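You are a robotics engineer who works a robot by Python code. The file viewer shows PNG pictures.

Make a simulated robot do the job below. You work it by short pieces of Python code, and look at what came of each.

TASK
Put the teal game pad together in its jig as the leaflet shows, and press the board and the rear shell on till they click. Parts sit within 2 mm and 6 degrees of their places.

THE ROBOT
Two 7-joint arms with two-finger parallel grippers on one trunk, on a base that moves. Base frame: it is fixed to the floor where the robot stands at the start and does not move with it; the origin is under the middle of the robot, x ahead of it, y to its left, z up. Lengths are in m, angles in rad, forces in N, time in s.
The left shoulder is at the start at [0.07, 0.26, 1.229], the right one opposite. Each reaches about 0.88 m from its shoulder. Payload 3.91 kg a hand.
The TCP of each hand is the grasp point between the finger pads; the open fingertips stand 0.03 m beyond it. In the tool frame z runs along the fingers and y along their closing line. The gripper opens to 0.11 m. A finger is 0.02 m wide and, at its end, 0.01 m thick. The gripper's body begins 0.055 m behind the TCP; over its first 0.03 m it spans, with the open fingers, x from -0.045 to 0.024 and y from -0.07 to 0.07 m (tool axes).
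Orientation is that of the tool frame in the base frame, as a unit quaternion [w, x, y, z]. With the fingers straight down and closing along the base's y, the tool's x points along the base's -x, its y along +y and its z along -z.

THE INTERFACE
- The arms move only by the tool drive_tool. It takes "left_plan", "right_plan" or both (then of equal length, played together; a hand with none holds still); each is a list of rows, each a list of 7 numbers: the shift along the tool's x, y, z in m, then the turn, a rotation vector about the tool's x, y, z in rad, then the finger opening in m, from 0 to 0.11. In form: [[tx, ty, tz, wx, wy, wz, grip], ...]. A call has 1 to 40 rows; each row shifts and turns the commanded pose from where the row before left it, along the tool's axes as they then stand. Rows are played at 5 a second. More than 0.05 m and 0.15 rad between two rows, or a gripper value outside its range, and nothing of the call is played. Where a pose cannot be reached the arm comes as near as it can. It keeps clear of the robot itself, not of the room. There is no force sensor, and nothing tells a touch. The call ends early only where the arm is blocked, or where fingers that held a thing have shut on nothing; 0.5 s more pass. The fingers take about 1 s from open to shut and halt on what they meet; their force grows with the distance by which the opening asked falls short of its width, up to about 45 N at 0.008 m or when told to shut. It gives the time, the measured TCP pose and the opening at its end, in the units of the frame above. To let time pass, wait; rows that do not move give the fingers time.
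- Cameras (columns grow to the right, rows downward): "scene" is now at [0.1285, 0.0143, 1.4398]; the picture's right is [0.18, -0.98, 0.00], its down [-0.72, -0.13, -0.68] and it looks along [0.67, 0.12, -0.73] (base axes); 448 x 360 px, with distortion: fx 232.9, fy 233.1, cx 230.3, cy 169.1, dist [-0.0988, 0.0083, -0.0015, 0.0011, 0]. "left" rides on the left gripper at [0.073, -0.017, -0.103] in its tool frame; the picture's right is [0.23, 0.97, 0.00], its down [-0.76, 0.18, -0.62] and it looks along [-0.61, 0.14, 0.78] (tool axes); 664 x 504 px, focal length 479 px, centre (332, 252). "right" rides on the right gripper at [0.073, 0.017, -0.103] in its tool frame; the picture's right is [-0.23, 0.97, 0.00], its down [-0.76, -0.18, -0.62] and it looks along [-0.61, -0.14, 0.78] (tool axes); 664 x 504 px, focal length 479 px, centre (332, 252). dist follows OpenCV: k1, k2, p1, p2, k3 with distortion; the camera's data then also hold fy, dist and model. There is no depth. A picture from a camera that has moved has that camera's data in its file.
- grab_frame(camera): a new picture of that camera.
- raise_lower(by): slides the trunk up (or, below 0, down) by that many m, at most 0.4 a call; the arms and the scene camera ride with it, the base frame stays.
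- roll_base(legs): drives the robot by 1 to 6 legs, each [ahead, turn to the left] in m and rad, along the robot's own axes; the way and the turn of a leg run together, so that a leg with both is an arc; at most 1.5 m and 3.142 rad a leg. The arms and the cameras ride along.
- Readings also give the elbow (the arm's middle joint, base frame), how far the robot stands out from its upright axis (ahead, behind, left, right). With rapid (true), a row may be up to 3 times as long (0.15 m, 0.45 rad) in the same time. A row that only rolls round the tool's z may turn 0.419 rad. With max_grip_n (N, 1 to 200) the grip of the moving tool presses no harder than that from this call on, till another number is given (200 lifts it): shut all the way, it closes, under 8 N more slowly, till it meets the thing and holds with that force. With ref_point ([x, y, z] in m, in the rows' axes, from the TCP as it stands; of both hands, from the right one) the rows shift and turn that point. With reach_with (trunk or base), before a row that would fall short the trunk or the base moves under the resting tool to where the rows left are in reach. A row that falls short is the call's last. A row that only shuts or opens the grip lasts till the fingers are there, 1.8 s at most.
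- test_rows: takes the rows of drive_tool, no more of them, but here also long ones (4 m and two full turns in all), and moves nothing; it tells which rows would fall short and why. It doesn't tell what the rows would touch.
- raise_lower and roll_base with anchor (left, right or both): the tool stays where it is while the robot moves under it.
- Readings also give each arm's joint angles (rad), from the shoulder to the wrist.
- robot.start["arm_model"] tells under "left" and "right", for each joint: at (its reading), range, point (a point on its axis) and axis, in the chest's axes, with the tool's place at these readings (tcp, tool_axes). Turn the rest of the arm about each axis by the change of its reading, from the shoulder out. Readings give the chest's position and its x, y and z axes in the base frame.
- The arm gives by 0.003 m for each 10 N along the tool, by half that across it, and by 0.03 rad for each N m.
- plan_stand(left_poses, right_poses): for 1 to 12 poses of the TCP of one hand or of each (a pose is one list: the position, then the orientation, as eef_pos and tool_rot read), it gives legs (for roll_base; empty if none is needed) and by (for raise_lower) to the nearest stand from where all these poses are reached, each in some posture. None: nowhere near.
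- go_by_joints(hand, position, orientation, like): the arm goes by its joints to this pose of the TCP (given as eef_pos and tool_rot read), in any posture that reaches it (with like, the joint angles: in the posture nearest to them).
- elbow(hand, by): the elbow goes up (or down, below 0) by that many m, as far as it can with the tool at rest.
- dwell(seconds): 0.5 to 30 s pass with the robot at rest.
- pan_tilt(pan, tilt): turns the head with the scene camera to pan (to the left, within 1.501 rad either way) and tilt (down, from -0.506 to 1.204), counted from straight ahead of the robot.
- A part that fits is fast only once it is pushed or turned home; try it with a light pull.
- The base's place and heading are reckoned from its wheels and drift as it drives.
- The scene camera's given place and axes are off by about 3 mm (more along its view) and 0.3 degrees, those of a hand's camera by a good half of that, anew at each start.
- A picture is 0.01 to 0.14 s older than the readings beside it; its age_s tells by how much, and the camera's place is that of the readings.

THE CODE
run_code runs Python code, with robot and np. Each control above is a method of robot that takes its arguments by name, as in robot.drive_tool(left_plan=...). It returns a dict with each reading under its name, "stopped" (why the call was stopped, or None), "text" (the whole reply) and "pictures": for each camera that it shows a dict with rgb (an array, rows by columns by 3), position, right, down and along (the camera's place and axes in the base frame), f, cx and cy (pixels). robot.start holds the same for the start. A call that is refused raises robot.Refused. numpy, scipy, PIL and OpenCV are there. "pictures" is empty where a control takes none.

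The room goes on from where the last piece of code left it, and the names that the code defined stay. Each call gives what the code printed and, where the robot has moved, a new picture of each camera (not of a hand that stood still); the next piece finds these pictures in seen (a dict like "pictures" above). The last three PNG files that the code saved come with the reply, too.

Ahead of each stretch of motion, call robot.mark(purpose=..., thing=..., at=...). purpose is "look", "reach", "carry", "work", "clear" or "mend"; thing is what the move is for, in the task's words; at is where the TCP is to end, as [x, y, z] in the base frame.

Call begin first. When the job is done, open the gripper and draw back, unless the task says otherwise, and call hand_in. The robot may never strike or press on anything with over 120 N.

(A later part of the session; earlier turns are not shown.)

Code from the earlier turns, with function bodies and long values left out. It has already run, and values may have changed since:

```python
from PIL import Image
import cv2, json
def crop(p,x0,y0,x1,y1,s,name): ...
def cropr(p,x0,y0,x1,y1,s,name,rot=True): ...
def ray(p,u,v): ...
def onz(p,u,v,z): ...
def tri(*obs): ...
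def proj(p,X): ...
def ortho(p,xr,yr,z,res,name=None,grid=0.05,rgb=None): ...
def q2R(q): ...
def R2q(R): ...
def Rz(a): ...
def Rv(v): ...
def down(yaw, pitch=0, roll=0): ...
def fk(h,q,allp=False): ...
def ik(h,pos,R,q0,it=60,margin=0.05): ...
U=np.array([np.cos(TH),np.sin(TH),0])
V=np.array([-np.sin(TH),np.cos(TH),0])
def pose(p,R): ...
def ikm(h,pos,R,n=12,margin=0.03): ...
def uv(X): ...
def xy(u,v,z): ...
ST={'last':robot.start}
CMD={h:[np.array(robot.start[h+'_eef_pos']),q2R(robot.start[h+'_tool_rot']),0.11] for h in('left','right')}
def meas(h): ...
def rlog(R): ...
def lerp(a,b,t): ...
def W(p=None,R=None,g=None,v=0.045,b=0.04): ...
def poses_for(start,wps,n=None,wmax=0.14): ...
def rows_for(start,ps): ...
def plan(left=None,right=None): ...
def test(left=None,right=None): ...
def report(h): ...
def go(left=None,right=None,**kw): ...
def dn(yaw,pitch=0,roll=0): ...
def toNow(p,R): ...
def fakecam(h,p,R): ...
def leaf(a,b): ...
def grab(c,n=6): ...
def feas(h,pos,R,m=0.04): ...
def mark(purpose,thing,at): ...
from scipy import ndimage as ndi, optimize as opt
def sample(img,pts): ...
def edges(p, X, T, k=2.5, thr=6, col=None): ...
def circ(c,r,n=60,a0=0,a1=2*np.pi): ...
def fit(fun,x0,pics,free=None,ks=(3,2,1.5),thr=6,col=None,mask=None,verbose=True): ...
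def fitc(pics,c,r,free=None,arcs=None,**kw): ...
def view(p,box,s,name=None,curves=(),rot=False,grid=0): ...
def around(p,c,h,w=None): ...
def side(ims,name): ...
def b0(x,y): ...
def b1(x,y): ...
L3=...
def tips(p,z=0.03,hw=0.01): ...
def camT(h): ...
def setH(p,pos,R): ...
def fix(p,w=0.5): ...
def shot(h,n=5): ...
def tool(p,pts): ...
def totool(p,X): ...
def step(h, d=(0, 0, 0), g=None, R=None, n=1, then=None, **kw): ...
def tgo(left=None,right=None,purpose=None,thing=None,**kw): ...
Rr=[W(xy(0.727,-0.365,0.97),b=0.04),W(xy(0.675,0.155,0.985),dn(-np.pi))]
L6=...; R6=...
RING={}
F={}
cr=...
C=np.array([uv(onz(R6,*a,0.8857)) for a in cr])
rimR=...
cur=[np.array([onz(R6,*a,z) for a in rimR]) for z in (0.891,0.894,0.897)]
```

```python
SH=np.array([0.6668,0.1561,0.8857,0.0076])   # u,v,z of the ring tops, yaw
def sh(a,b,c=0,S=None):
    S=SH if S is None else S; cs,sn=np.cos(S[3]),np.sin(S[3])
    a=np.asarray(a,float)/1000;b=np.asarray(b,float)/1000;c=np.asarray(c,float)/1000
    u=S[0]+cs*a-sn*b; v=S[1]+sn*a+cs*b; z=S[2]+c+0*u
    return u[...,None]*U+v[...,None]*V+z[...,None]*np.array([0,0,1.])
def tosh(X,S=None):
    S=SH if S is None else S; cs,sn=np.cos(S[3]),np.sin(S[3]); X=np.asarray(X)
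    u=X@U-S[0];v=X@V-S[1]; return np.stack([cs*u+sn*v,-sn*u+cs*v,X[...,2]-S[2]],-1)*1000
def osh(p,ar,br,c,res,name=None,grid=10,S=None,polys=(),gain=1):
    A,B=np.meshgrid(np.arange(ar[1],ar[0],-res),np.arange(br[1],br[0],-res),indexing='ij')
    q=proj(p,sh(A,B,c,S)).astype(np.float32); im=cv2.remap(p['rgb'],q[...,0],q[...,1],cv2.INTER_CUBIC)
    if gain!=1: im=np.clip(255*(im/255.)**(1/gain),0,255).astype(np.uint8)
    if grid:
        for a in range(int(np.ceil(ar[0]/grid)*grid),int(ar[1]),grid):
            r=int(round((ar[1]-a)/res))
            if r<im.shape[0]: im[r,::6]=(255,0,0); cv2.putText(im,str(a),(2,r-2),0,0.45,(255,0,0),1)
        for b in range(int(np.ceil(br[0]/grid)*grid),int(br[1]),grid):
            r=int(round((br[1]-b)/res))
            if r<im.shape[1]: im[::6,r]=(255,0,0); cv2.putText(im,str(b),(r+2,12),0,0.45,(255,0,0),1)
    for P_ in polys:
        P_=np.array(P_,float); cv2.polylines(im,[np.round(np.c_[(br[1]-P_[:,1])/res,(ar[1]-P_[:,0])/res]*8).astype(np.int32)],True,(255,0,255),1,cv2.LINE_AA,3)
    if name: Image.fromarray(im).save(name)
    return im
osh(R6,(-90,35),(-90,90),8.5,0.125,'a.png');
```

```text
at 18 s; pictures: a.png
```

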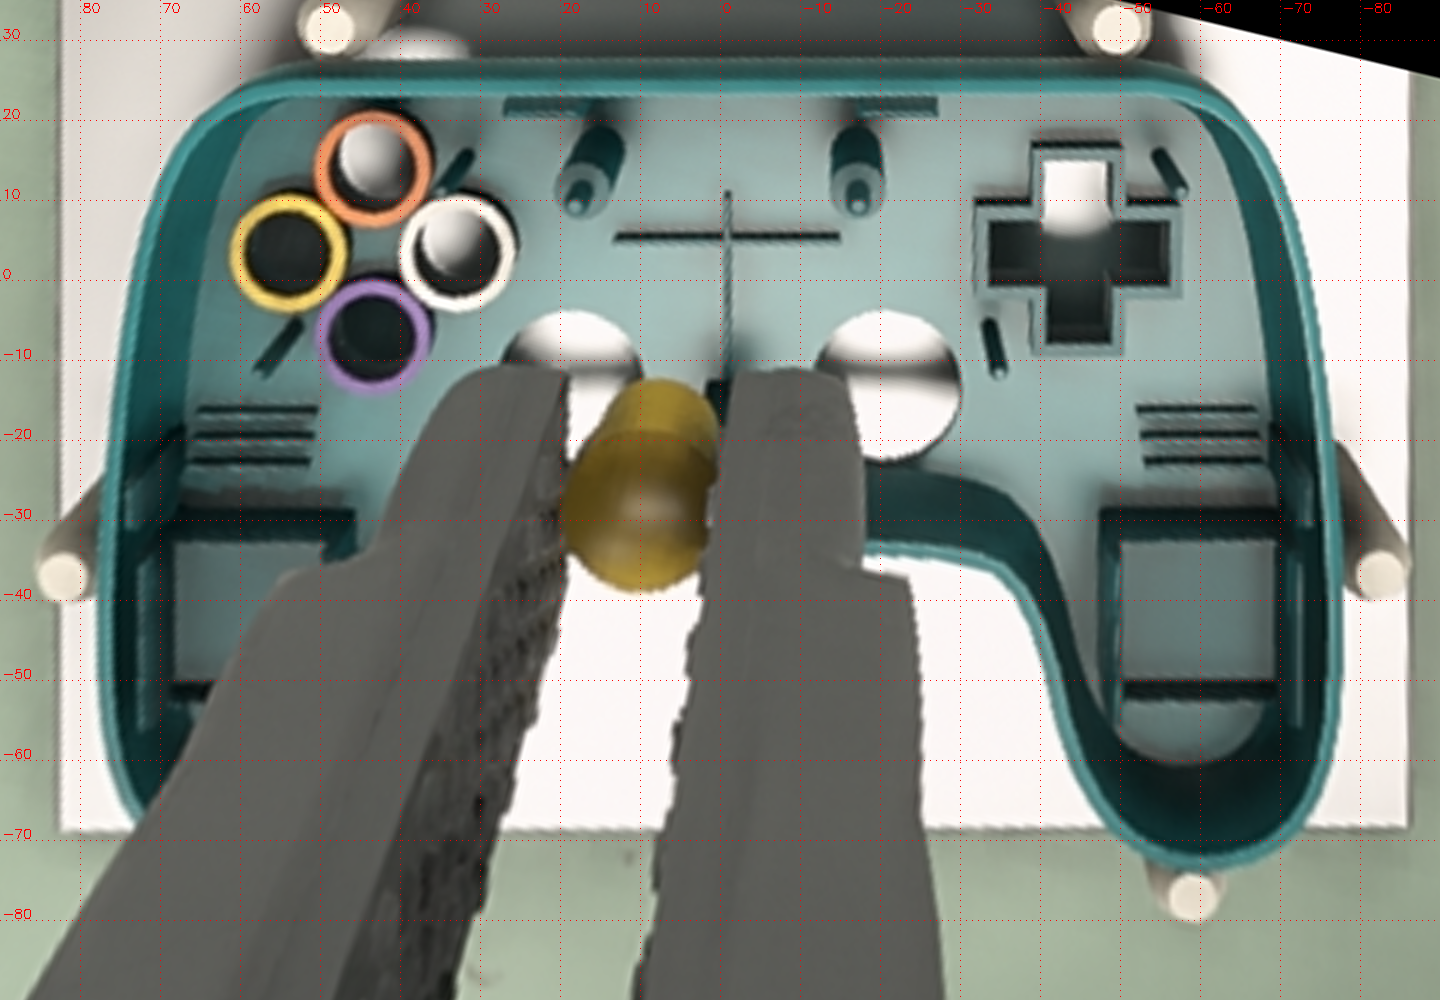

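```python
tg=sh(0,57,45)-xy(0,0.0015,0.001)
if tgo(None,[W(tg+np.array([0,0,0.02]),dn(-np.pi),v=0.03,b=0.015),W(tg,v=0.02)],'carry','yellow button'):
    R7=shot('right');L7=shot('left')
    view(R7,(240,90,440,240),7,'a.png',grid=10)
    view(L7,(300,180,390,260),12,'b.png',rot=True,grid=10)
```

```text
t 19.4 rows 6
right uvz [0.6652 0.2131 0.9294] err mm [-1.13  1.46 -0.3 ] rot err [ 0.0042  0.0015 -0.0016] g 0.0125 q [1.726, -0.248, -1.96, 1.351, -1.178, 0.236, 0.36]
right cam-cmd [-0.81  0.42  1.1 ] [ 3.2 -0.7  1.1] tcp-cmd [-1.13  1.46 -0.3 ]
left cam-cmd [ 0.87 -0.43  0.28] [-0.3 -1.1  2.6] tcp-cmd [ 1.59 -0.62  1.15]
at 19 s; pictures: scene, right, a.png, b.png
```

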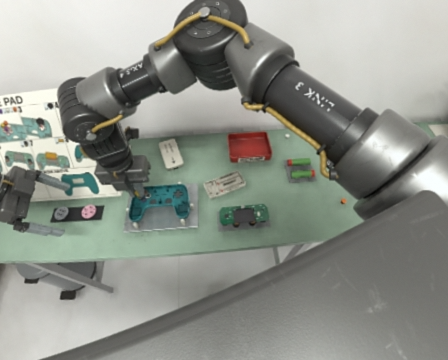

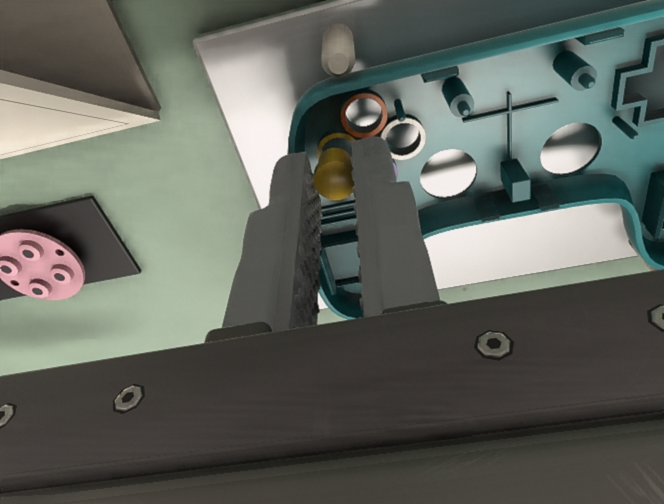

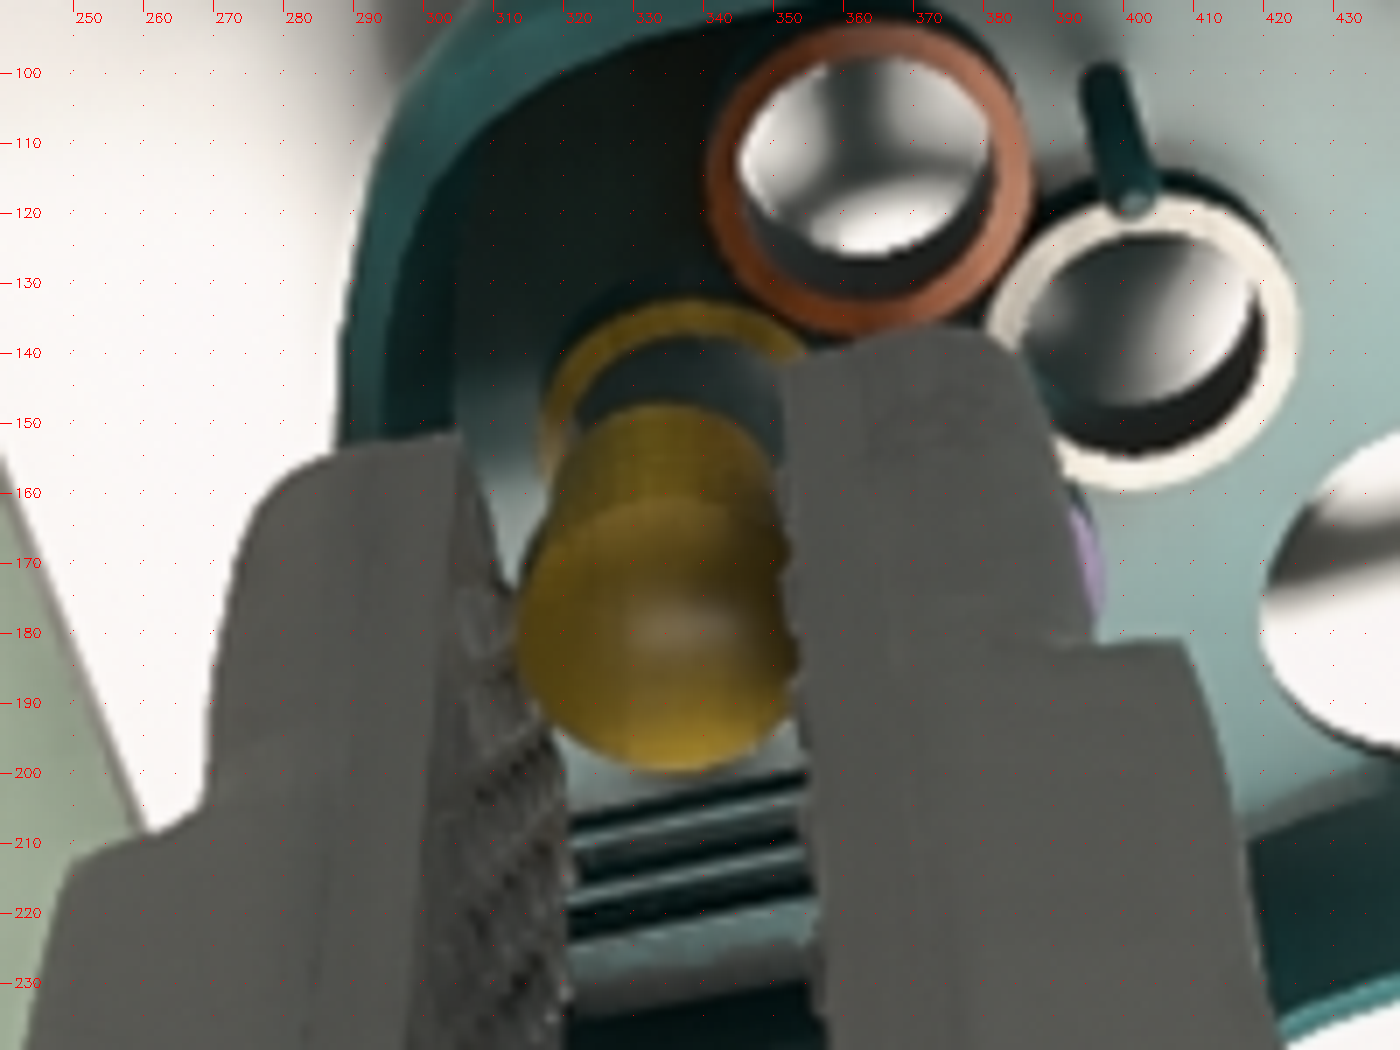

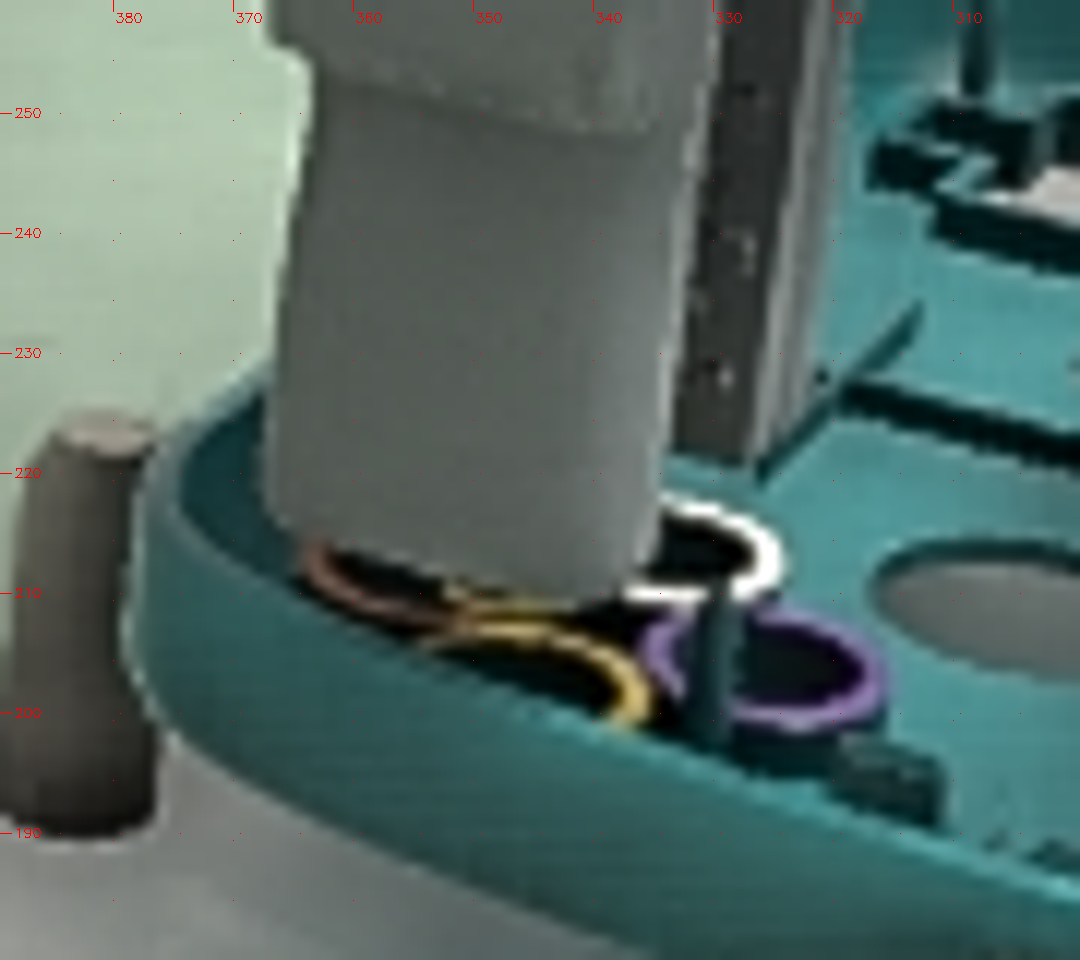

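```python
def c2(a,b,c,r,n=40,a0=0,a1=2*np.pi):
    t=np.linspace(a0,a1,n,endpoint=False); return np.c_[a+r*np.cos(t),b+r*np.sin(t),np.full(n,c)],np.c_[-np.sin(t),np.cos(t),np.zeros(n)]
def l2(p,q,n=6,m=0.15):
    p=np.array(p,float);q=np.array(q,float);t=np.linspace(m,1-m,n)[:,None]; return p+(q-p)*t,np.tile((q-p)/np.linalg.norm(q-p),(n,1))
def cat(L): return np.vstack([x[0] for x in L]),np.vstack([x[1] for x in L])
def crosspoly(L,w): return np.array([(L,w),(L,-w),(w,-w),(w,-L),(-w,-L),(-w,-w),(-L,-w),(-L,w),(-w,w),(-w,L),(w,L),(w,w)],float)
MP=dict(ri=5.8,ro=7.5,s=11,D=46,L=12,w=4.3,cz=0,ha=-18.5,hb=21,hr=10,hz=-3.5,ht=1.8,ja=30.4,jb=49.7,jb2=49.7,ja2=30.4,jz=5.2,jr=3.0,pa=12.2,pb=17,pz=10.7,pr=3.4,ra=23.2,rz=8.5,na=-34.5,sa=-38.5,sb=83.8,sa2=-38.5,sb2=83.8)
def shellmodel(m,camab,skip=()):
    L=[]
    for k,(da,db) in dict(ora=(1,0),pur=(-1,0),yel=(0,1),whi=(0,-1)).items():
        if k in skip: continue
        L+=[c2(da*m['s'],m['D']+db*m['s'],0,m['ri']),c2(da*m['s'],m['D']+db*m['s'],0,m['ro'])]
    if 'cross' not in skip:
        P_=crosspoly(m['L'],m['w'])+[0,-m['D']]
        L+=[l2([*P_[i],m['cz']],[*P_[(i+1)%12],m['cz']]) for i in range(12)]
    for s in (1,-1):
        if 'holes' not in skip:
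            t=np.arctan2(camab[1]-s*21,camab[0]+18.5)
            L+=[c2(m['ha'],s*m['hb'],m['hz'],m['hr'],25,t-1.4,t+1.4),c2(m['ha'],s*m['hb'],m['hz']-m['ht'],m['hr'],25,t+np.pi-1.4,t+np.pi+1.4)]
        if 'posts' not in skip: L+=[c2(m['pa'],s*m['pb'],m['pz'],m['pr'],20)]
    L+=[c2(m['ja'],m['jb'],m['jz'],m['jr'],20),c2(m['ja2'],-m['jb2'],m['jz'],m['jr'],20),c2(m['sa'],m['sb'],m['jz'],m['jr'],20),c2(m['sa2'],-m['sb2'],m['jz'],m['jr'],20)]
    if 'rim' not in skip: L+=[l2([m['ra'],-50,m['rz']],[m['ra'],50,m['rz']],30,0),l2([m['na'],-22,m['rz']],[m['na'],22,m['rz']],20,0)]
    return cat(L)
def toW(XT,S=None):
    X,T=XT; Xw=sh(X[:,0],X[:,1],X[:,2],S); return Xw,(sh(X[:,0]+T[:,0],X[:,1]+T[:,1],X[:,2]+T[:,2],S)-Xw)*1000
def handmask(p,extra=None,other=None):
    m=np.zeros(p['rgb'].shape[:2],np.uint8)
    def add(X): cv2.fillConvexPoly(m,cv2.convexHull(np.clip(proj(p,X),-3000,3000).astype(np.int32)),1)
    for q in [p]+([other] if other else []):
        g=q['tcp'][2]/2
        for s in (1,-1):
            add(tool(q,[[x,s*y,z] for x in(-.011,.011) for y in(g,g+.012) for z in(.031,.012)]))
            add(tool(q,[[x,s*y,z] for x in(-.012,.012) for y in(g,g+.021) for z in(.014,-.05)]))
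    add(tool(p,[[x,y,-.0555] for x in(.026,-.15) for y in(-.09,.09)]))
    for X in extra or []: add(X)
    p['mask']=cv2.dilate(m,np.ones((5,5),np.uint8))==0
def okmask(p,e):
    i=np.clip(np.round(e).astype(int),0,[p['rgb'].shape[1]-1,p['rgb'].shape[0]-1]); return p['mask'][i[:,1],i[:,0]]
def moved(p,H0,d):
    q={k:p[k] for k in('cam','f','cx','cy')}; setH(q,H0[0]+d[:3]/1000,Rv(d[3:]/1000)@H0[1]); return q
def bundle(pics,free=(),skip=(),ks=(4,2.5,1.5,1.2),model=None,MPx=None,sp=1.5,sr=2.5,thr=8,search=3):
    model=model or shellmodel; M=MP if MPx is None else MPx
    for p in pics: fix(p)
    H0=[p['H'] for p in pics]; cab=[tosh(p['position']) for p in pics]; n=len(pics)
    x=np.r_[np.zeros(6*n),[M[k] for k in free]]
    for j,p in enumerate(pics):   # coarse search of the shift
        if 'gm' not in p: p['gm']=ndi.gaussian_filter(np.sqrt(np.sqrt(sum(ndi.gaussian_gradient_magnitude(p['rgb'][...,c].astype(float),0.7)**2 for c in range(3)))),0.5)[...,None]
        X,T=toW(model(M,cab[j],skip)); X=X[okmask(p,proj(p,X))]; best=-1
        for a in np.arange(-search,search+.01,0.25):
            for b in np.arange(-search,search+.01,0.25):
                d=a*p['right']+b*p['down']; sc=sample(p['gm'],proj(p,X-d/1000)).sum()
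                if sc>best: best=sc; x[6*j:6*j+3]=d
    for k in ks[1:]:
        m=dict(M,**dict(zip(free,x[6*n:]))); E=[]
        for j,p in enumerate(pics):
            setH(p,*moved(p,H0[j],x[6*j:6*j+6])['H']); e,nn,ok=edges(p,*toW(model(m,cab[j],skip)),k*0.8,thr); E.append((e,nn,ok&okmask(p,e)))
        def res(x):
            m=dict(M,**dict(zip(free,x[6*n:]))); out=[]
            for j,p in enumerate(pics):
                q=moved(p,H0[j],x[6*j:6*j+6]); e,nn,ok=E[j]
                r_=((proj(q,toW(model(m,cab[j],skip))[0])-e)*nn).sum(1)[ok]/0.25
                out.append(np.sign(r_)*np.sqrt(np.log1p(r_**2))*0.6)
            pr=[x[6*j:6*j+6]/np.r_[[sp]*3,[sr]*3] for j in range(n)]+[(x[6*n:]-np.array([M[k] for k in free]))/1.0]
            return np.concatenate(out+pr)
        s=opt.least_squares(res,x); x=s.x
    for j,p in enumerate(pics):
        setH(p,*moved(p,H0[j],x[6*j:6*j+6])['H']); print(p['cam'],'d',np.round(uv(x[6*j:6*j+3]),2),np.round(uv(x[6*j+3:6*j+6]),1),'n',E[j][2].sum(),'tip in shell',np.round(tosh(tool(p,[0,0,0.03])[0]),2))
    M.update(dict(zip(free,map(float,x[6*n:])))); print('med',np.median(np.abs(s.fun)).round(2),{k:round(M[k],2) for k in free})
def held(p,r=0.0075,z0=0.025,z1=0.039,c=(0,0)): return tool(p,[[c[0]+r*np.cos(t),c[1]+r*np.sin(t),z] for t in np.linspace(0,6.28,16) for z in(z0,z1)])
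handmask(R6,[held(R6)]);handmask(R7,[held(R7)]);handmask(L6);handmask(L7,None,R7)
bundle([R6,R7,L6],free=[k for k in MP if k!='D'])
view(R7,(270,10,664,230),3.6,'a.png',[toW(shellmodel(MP,tosh(R7['position'])))])
view(L6,(260,165,395,275),9,'b.png',[toW(shellmodel(MP,tosh(L6['position'])))],rot=True)
```

```text
right d [-0.13  0.38 -0.44] [-2.9  0.1  0.8] n 538 tip in shell [ 8.15  1.26 69.98]
right d [ 1.11  1.29 -0.21] [ 1.3 -2.1  1.2] n 283 tip in shell [ 0.2  57.88 14.2 ]
left d [ 0.46  1.23 -0.44] [-2.2  0.3  0.9] n 511 tip in shell [-62.99 208.65  69.37]
med 0.32 {'ri': 5.74, 'ro': 7.48, 's': 11.0, 'L': 11.87, 'w': 4.37, 'cz': -0.15, 'ha': -19.43, 'hb': 20.93, 'hr': 10.12, 'hz': -4.04, 'ht': 1.79, 'ja': 30.42, 'jb': 49.94, 'jb2': 49.98, 'ja2': 30.43, 'jz': 5.02, 'jr': 3.05, 'pa': 12.02, 'pb': 16.96, 'pz': 10.92, 'pr': 3.48, 'ra': 22.83, 'rz': 7.86, 'na': -34.7, 'sa': -39.02, 'sb': 83.68, 'sa2': -38.92, 'sb2': 83.5}
at 19 s; pictures: a.png, b.png
```

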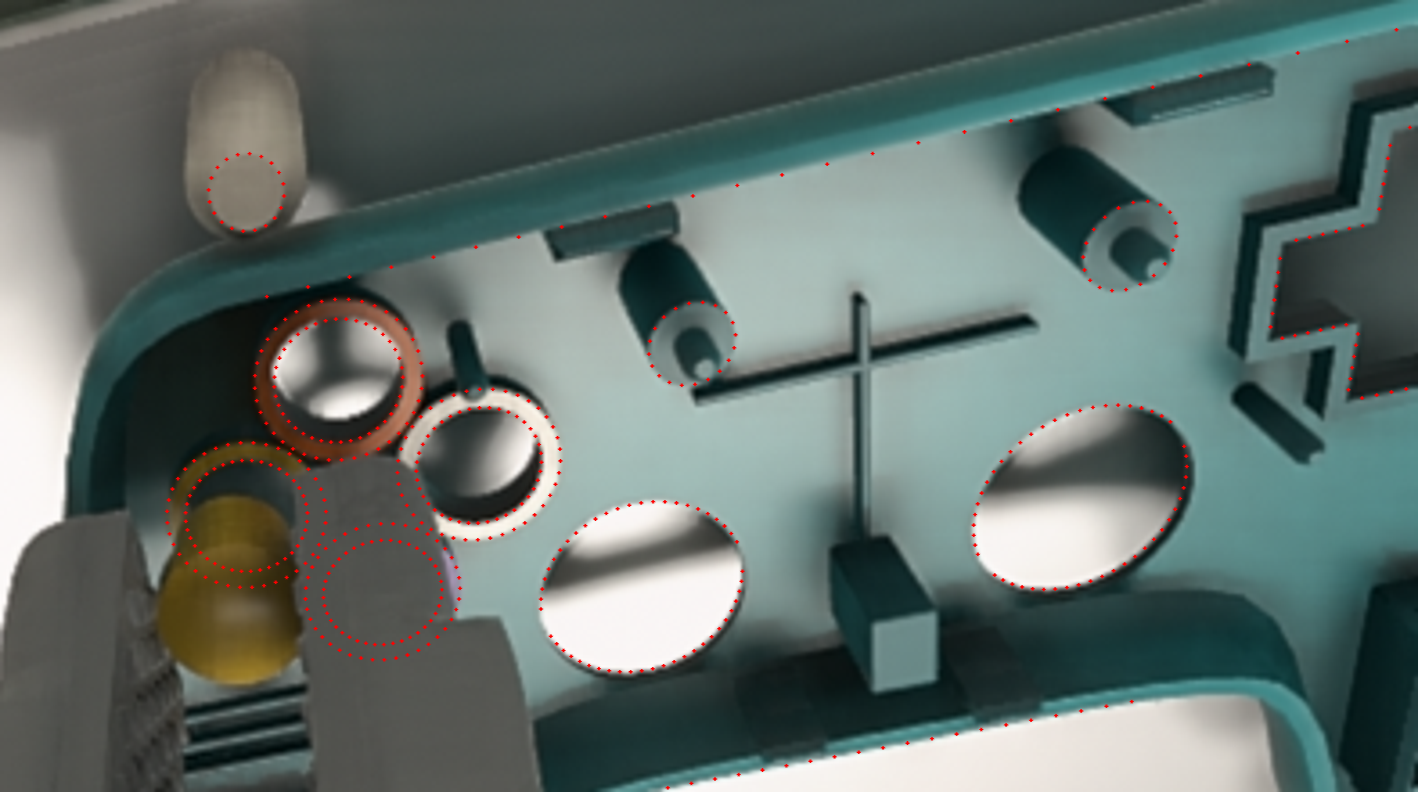

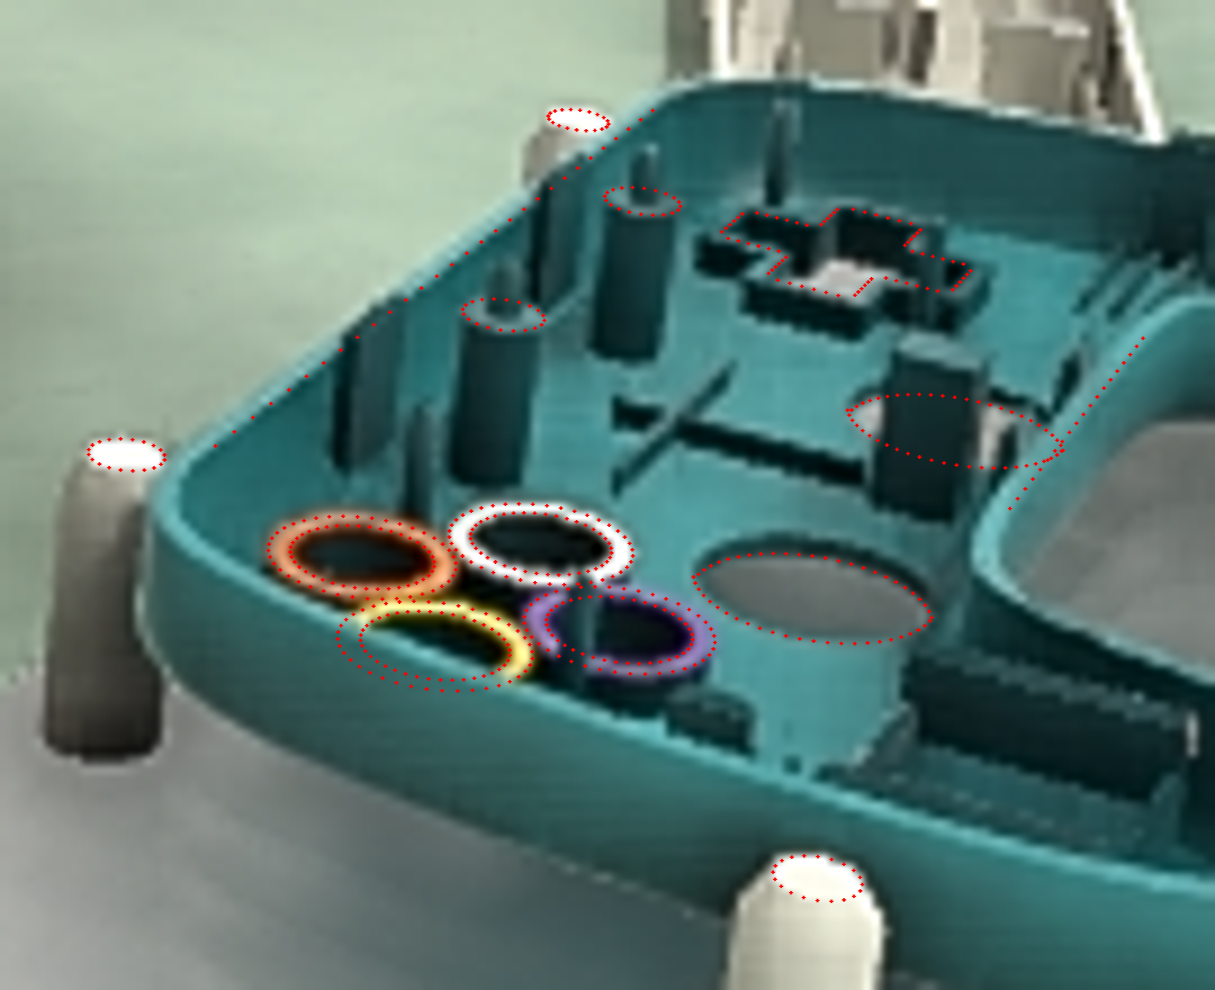

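```python
setH(L7,*L6['H'])
def sfit(fun,x0,pics,free=None,ks=(2.5,1.5,1.2),thr=4,cols=None,masks=None,prior=None,verbose=True):
    # fit in shell mm; fun(x,j) gives (X,T)
    x=np.array(x0,float); free=list(range(len(x))) if free is None else list(free)
    for k in ks:
        E=[]
        for j,p in enumerate(pics):
            e,n,ok=edges(p,*toW(fun(x,j)),k,thr,cols[j] if cols else None)
            if masks and masks[j]: ok&=okmask(p,e)
            E.append((e,n,ok))
        def res(y):
            z=x.copy(); z[free]=y
            o=[((proj(p,toW(fun(z,j))[0])-E[j][0])*E[j][1]).sum(1)[E[j][2]] for j,p in enumerate(pics)]
            if prior is not None: o.append(prior(z))
            return np.concatenate(o)
        s=opt.least_squares(res,x[free],loss='cauchy',f_scale=0.3); x[free]=s.x
    if verbose: print('fit',np.round(x,2),'n',[int(e[2].sum()) for e in E],'mad %.2f'%np.median(np.abs(s.fun)))
    return x
def azi(p,a,b): c=tosh(p['position']); return np.arctan2(c[1]-b,c[0]-a)
def btn(x,j):
    if j==0:
        t=azi(R7,0,57); return cat([c2(x[0],x[1],x[2],x[3],20,t-0.7,t+1.3),c2(x[0],x[1],x[2],x[3],25,t+1.9,t+np.pi+0.8),c2(x[0],x[1],x[4],x[5],25,t-1.0,t+1.4)])
    t=azi(L7,0,57); return c2(x[0],x[1],x[4],x[5],12,t-0.9,t+0.3)
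x=sfit(btn,[0,57.8,18.2,6.87,7,5.6],[R7],free=[0,1,2,4,5])
side([view(R7,(300,125,370,210),11,None,[toW(btn(x,0))]),view(L7,(320,195,372,235),18,None,[toW(c2(x[0],x[1],x[4],x[5])),tips(R7,hw=0.0098)],rot=True)],'a.png')
```

```text
fit [-0.04 58.11 17.8   6.87  6.24  5.55] n [64] mad 0.24
at 19 s; pictures: a.png
```

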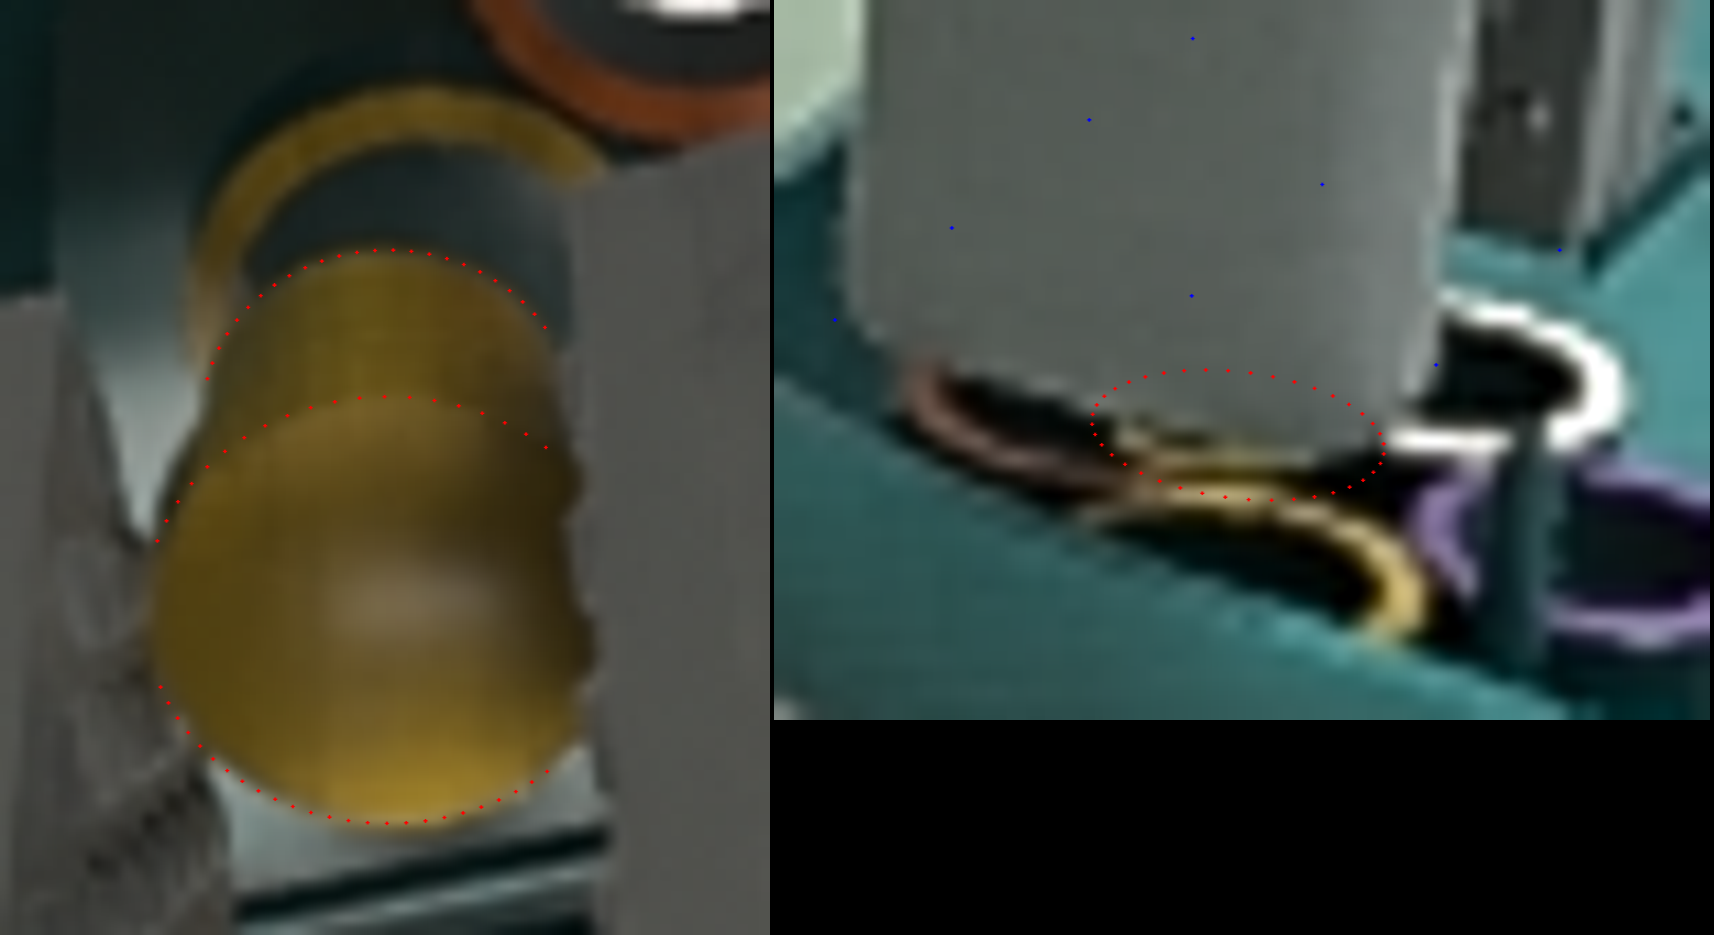

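```python
def loc(h='right',hold=None,skip=(),**kw):
    p=shot(h); handmask(p,[hold(p)] if hold else None); bundle([p],skip=skip,**kw); return p
mark('carry','yellow button',CMD['right'][0]+xy(-0.0002,-0.001,-0.0056))
step('right',(-0.0002,-0.001,-0.0056),n=2)
R8=loc('right',held); L8=shot('left'); handmask(L8,None,R8); bundle([L8])
side([view(R8,(290,105,390,210),9),view(L8,(320,185,372,235),18,None,[tips(R8,hw=0.0098)],rot=True)],'a.png')
```

```text
t 20.4
right uvz [0.666  0.2114 0.9239] err mm [-0.17  0.85 -0.2 ] rot err [ 0.0042  0.0015 -0.0016] g 0.0125 q [1.716, -0.244, -1.967, 1.353, -1.175, 0.225, 0.36]
right cam-cmd [ 0.3  -0.01  0.61] [ 4.1 -0.9 -0.3] tcp-cmd [-0.17  0.85 -0.2 ]
right d [0.19 1.36 0.12] [ 1.3 -2.4  2.2] n 254 tip in shell [ 0.11 56.44  8.73]
med 0.32 {}
left cam-cmd [ 0.35 -0.3   0.51] [-1.7 -0.6  2.3] tcp-cmd [1.24 0.99 1.85]
left d [ 1.14  0.12 -0.88] [-1.5  0.6  1.4] n 230 tip in shell [-62.8  208.22  69.43]
med 0.42 {}
at 20 s; pictures: scene, right, a.png
```

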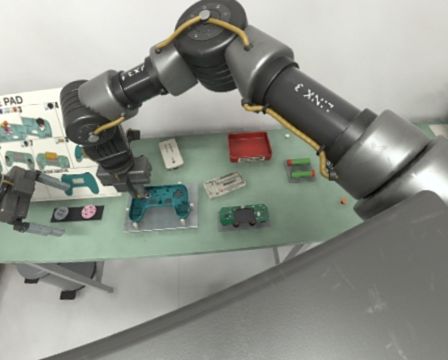

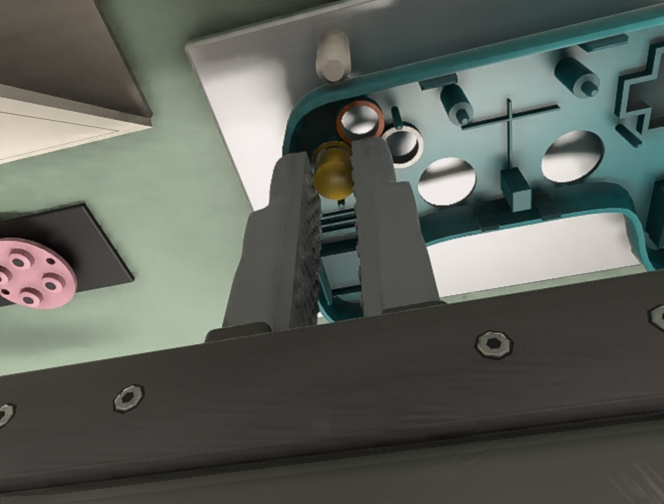

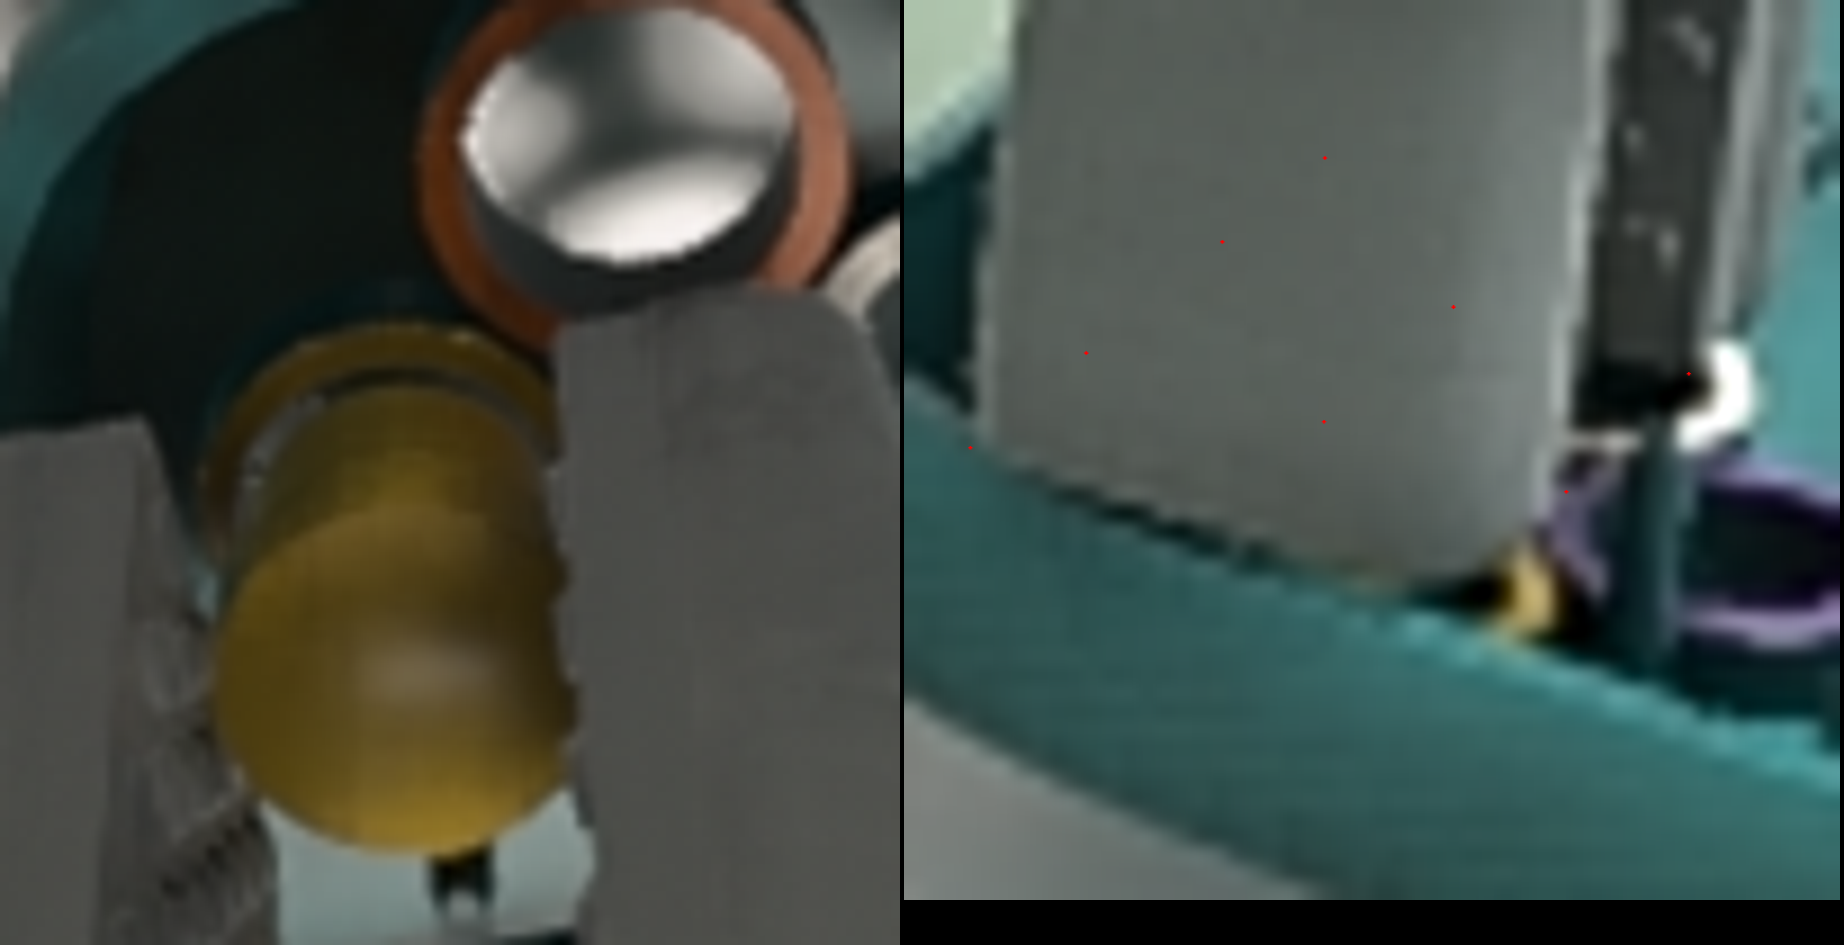

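```python
step('right',(-0.0001,0.0003,-0.0005),n=2,then=0.0175)
R9=loc('right',held,skip=('yel',)); L9=shot('left')
side([view(R9,(290,105,390,210),9,None,[toW(c2(0,57,2.5,6.87))]),view(L9,(320,185,372,235),18,None,rot=True)],'a.png')
```

```text
t 21.2
right uvz [0.6662 0.2118 0.9237] err mm [0.12 0.92 0.1 ] rot err [ 0.0042  0.0015 -0.0016] g 0.0178 q [1.716, -0.246, -1.967, 1.349, -1.175, 0.227, 0.358]
right cam-cmd [0.57 0.01 0.91] [ 3.6 -0.8 -0.2] tcp-cmd [0.12 0.92 0.1 ]
right d [0.36 1.62 0.3 ] [ 1.4 -2.2  1.8] n 245 tip in shell [ 0.46 57.03  8.71]
med 0.33 {}
left cam-cmd [ 0.34 -0.3   0.42] [-1.8 -0.6  2.2] tcp-cmd [1.34 0.97 1.75]
at 21 s; pictures: scene, right, a.png
```

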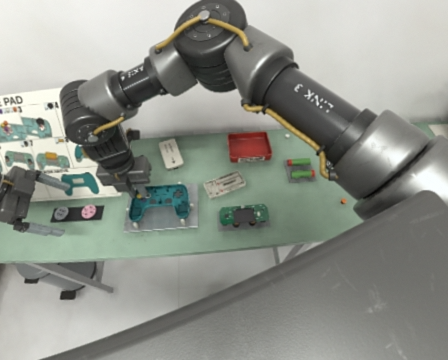

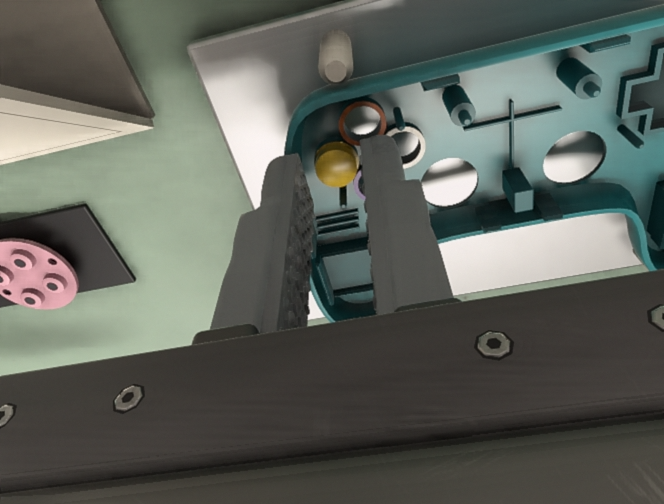

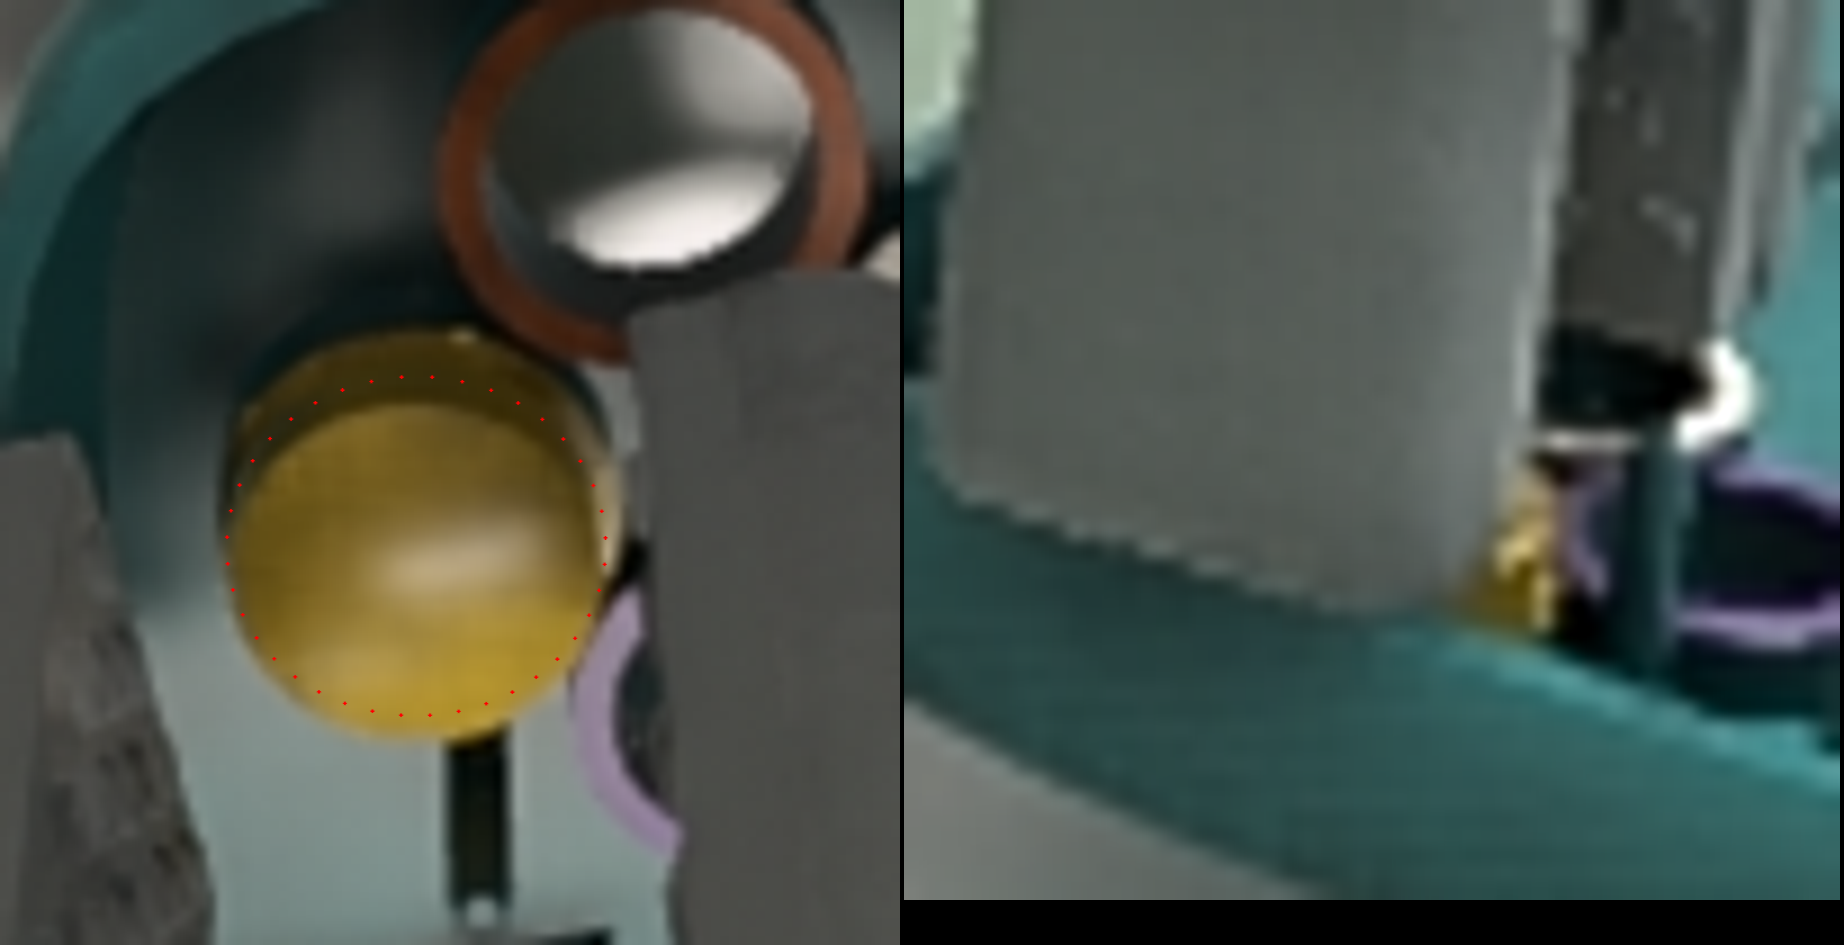

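```python
UP=np.array([0,0,1.])
Ro=dn(-1.5*np.pi)
Rr=[W(CMD['right'][0]+0.04*UP,b=0.025),W(xy(0.612,-0.344,0.965),Ro,0.03,b=0.035),W(xy(0.612,-0.344,0.902),v=0.025)]
if tgo(None,Rr,'reach','orange button'):
    R10=shot('right'); L10=shot('left'); handmask(L10); bundle([L10],skip=('yel',))
    x=sfit(lambda x,j:c2(*x),[0,57,4.2,6.87],[R9,L10],free=[0,1,2])
    view(L10,(310,185,372,235),18,'a.png',[toW(c2(*x))],rot=True)
```

```text
NOT MOVED: 18 right hand would fall short: row 11, 12, 13 (row 11: joint 3, 4 at its end (1 is at the shoulder); short by 0.037 m and 0.105 rad; another posture of the arm reaches the last pose; with reach_with the robot looks for a place from which the rows are in reach)
at 21 s; pictures: scene
```

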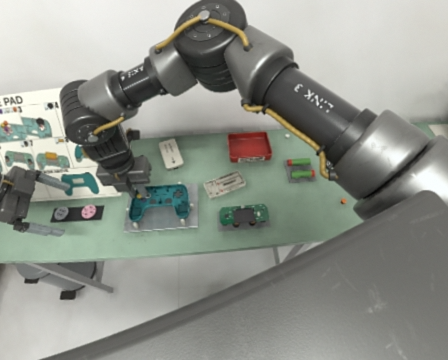

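```python
mark('clear','yellow button',CMD['right'][0]+0.07*UP)
c0=np.array(ST['last']['chest position'])
r=robot.raise_lower(by=0.07,anchor='left'); ST['last']=r; print(r['text'])
CMD['right'][0]=CMD['right'][0]+0.07*UP
report('left');report('right')
Rr=[W(xy(0.67,-0.2,0.965),dn(-1.36*np.pi),0.03,b=0.2),W(xy(0.612,-0.344,0.945),Ro,0.03,b=0.03),W(xy(0.612,-0.344,0.902),v=0.025)]
if tgo(None,Rr,'reach','orange button'):
    R10=shot('right'); L10=shot('left'); handmask(L10); bundle([L10],skip=('yel',))
    x=sfit(lambda x,j:c2(*x),[0,57,4.2,6.87],[R9,L10],free=[0,1,2])
    view(L10,(310,185,372,235),18,'a.png',[toW(c2(*x))],rot=True)
```

```text
t: 23.0
left_eef_pos: [0.5009, 0.5019, 0.9808]
left_tool_rot: [0.228, 0.529, 0.804, -0.15]
left_gripper_width: 0.1101
left_joint angles: [1.73, 0.878, -2.171, 1.873, -0.665, 0.328, 0.885]
left_elbow: [0.2339, 0.6669, 1.3261]
right_eef_pos: [0.6024, 0.3534, 0.9932]
right_tool_rot: [-0.002, 0.994, 0.11, -0.001]
right_gripper_width: 0.0178
right_joint angles: [1.726, -0.25, -1.984, 1.358, -1.154, 0.237, 0.37]
right_elbow: [0.6641, 0.1364, 1.3436]
trunk travel left (down, up): [-0.809, 0.131]
robot x, y, heading: [0.2234, 0.0372, 0.539]
stands out: [0.578, 0.284, 0.617, 0.329]
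chest position: [0.2235, 0.039, 1.2982]
chest axes: [[0.8596, 0.5109, -0.0003], [-0.5109, 0.8596, -0.0002], [0.0001, 0.0004, 1.0]]
head pan, tilt: [-0.4, 0.949]
left uvz [0.5991 0.3793 0.9808] err mm [1.52 0.42 0.45] rot err [-0.0026 -0.0005  0.0041] g 0.1101 q [1.73, 0.878, -2.171, 1.873, -0.665, 0.328, 0.885]
right uvz [0.6654 0.2121 0.9932] err mm [-0.64  1.19 -0.4 ] rot err [ 0.0042  0.0015 -0.0016] g 0.0178 q [1.726, -0.25, -1.984, 1.358, -1.154, 0.237, 0.37]
t 26.6 rows 16
right uvz [ 0.6104 -0.3438  0.902 ] err mm [-1.63  0.17  0.  ] rot err [ 0.0016  0.0012 -0.0038] g 0.0286 q [1.532, 1.353, -2.204, 2.344, -1.059, -0.452, 1.189]
right cam-cmd [-1.06  2.59  0.47] [ 2.8  2.2 -1.2] tcp-cmd [-1.63  0.17  0.  ]
left cam-cmd [ 0.05 -0.72  0.48] [-1.3 -0.8  2.2] tcp-cmd [ 0.78 -0.13  0.65]
left d [ 1.51  0.39 -0.45] [-1.6  1.1  1.2] n 449 tip in shell [-62.83 207.72  69.24]
med 0.45 {}
fit [-0.43 57.02  3.67  6.87] n [37, 36] mad 0.21
at 27 s; pictures: scene, right, a.png
```

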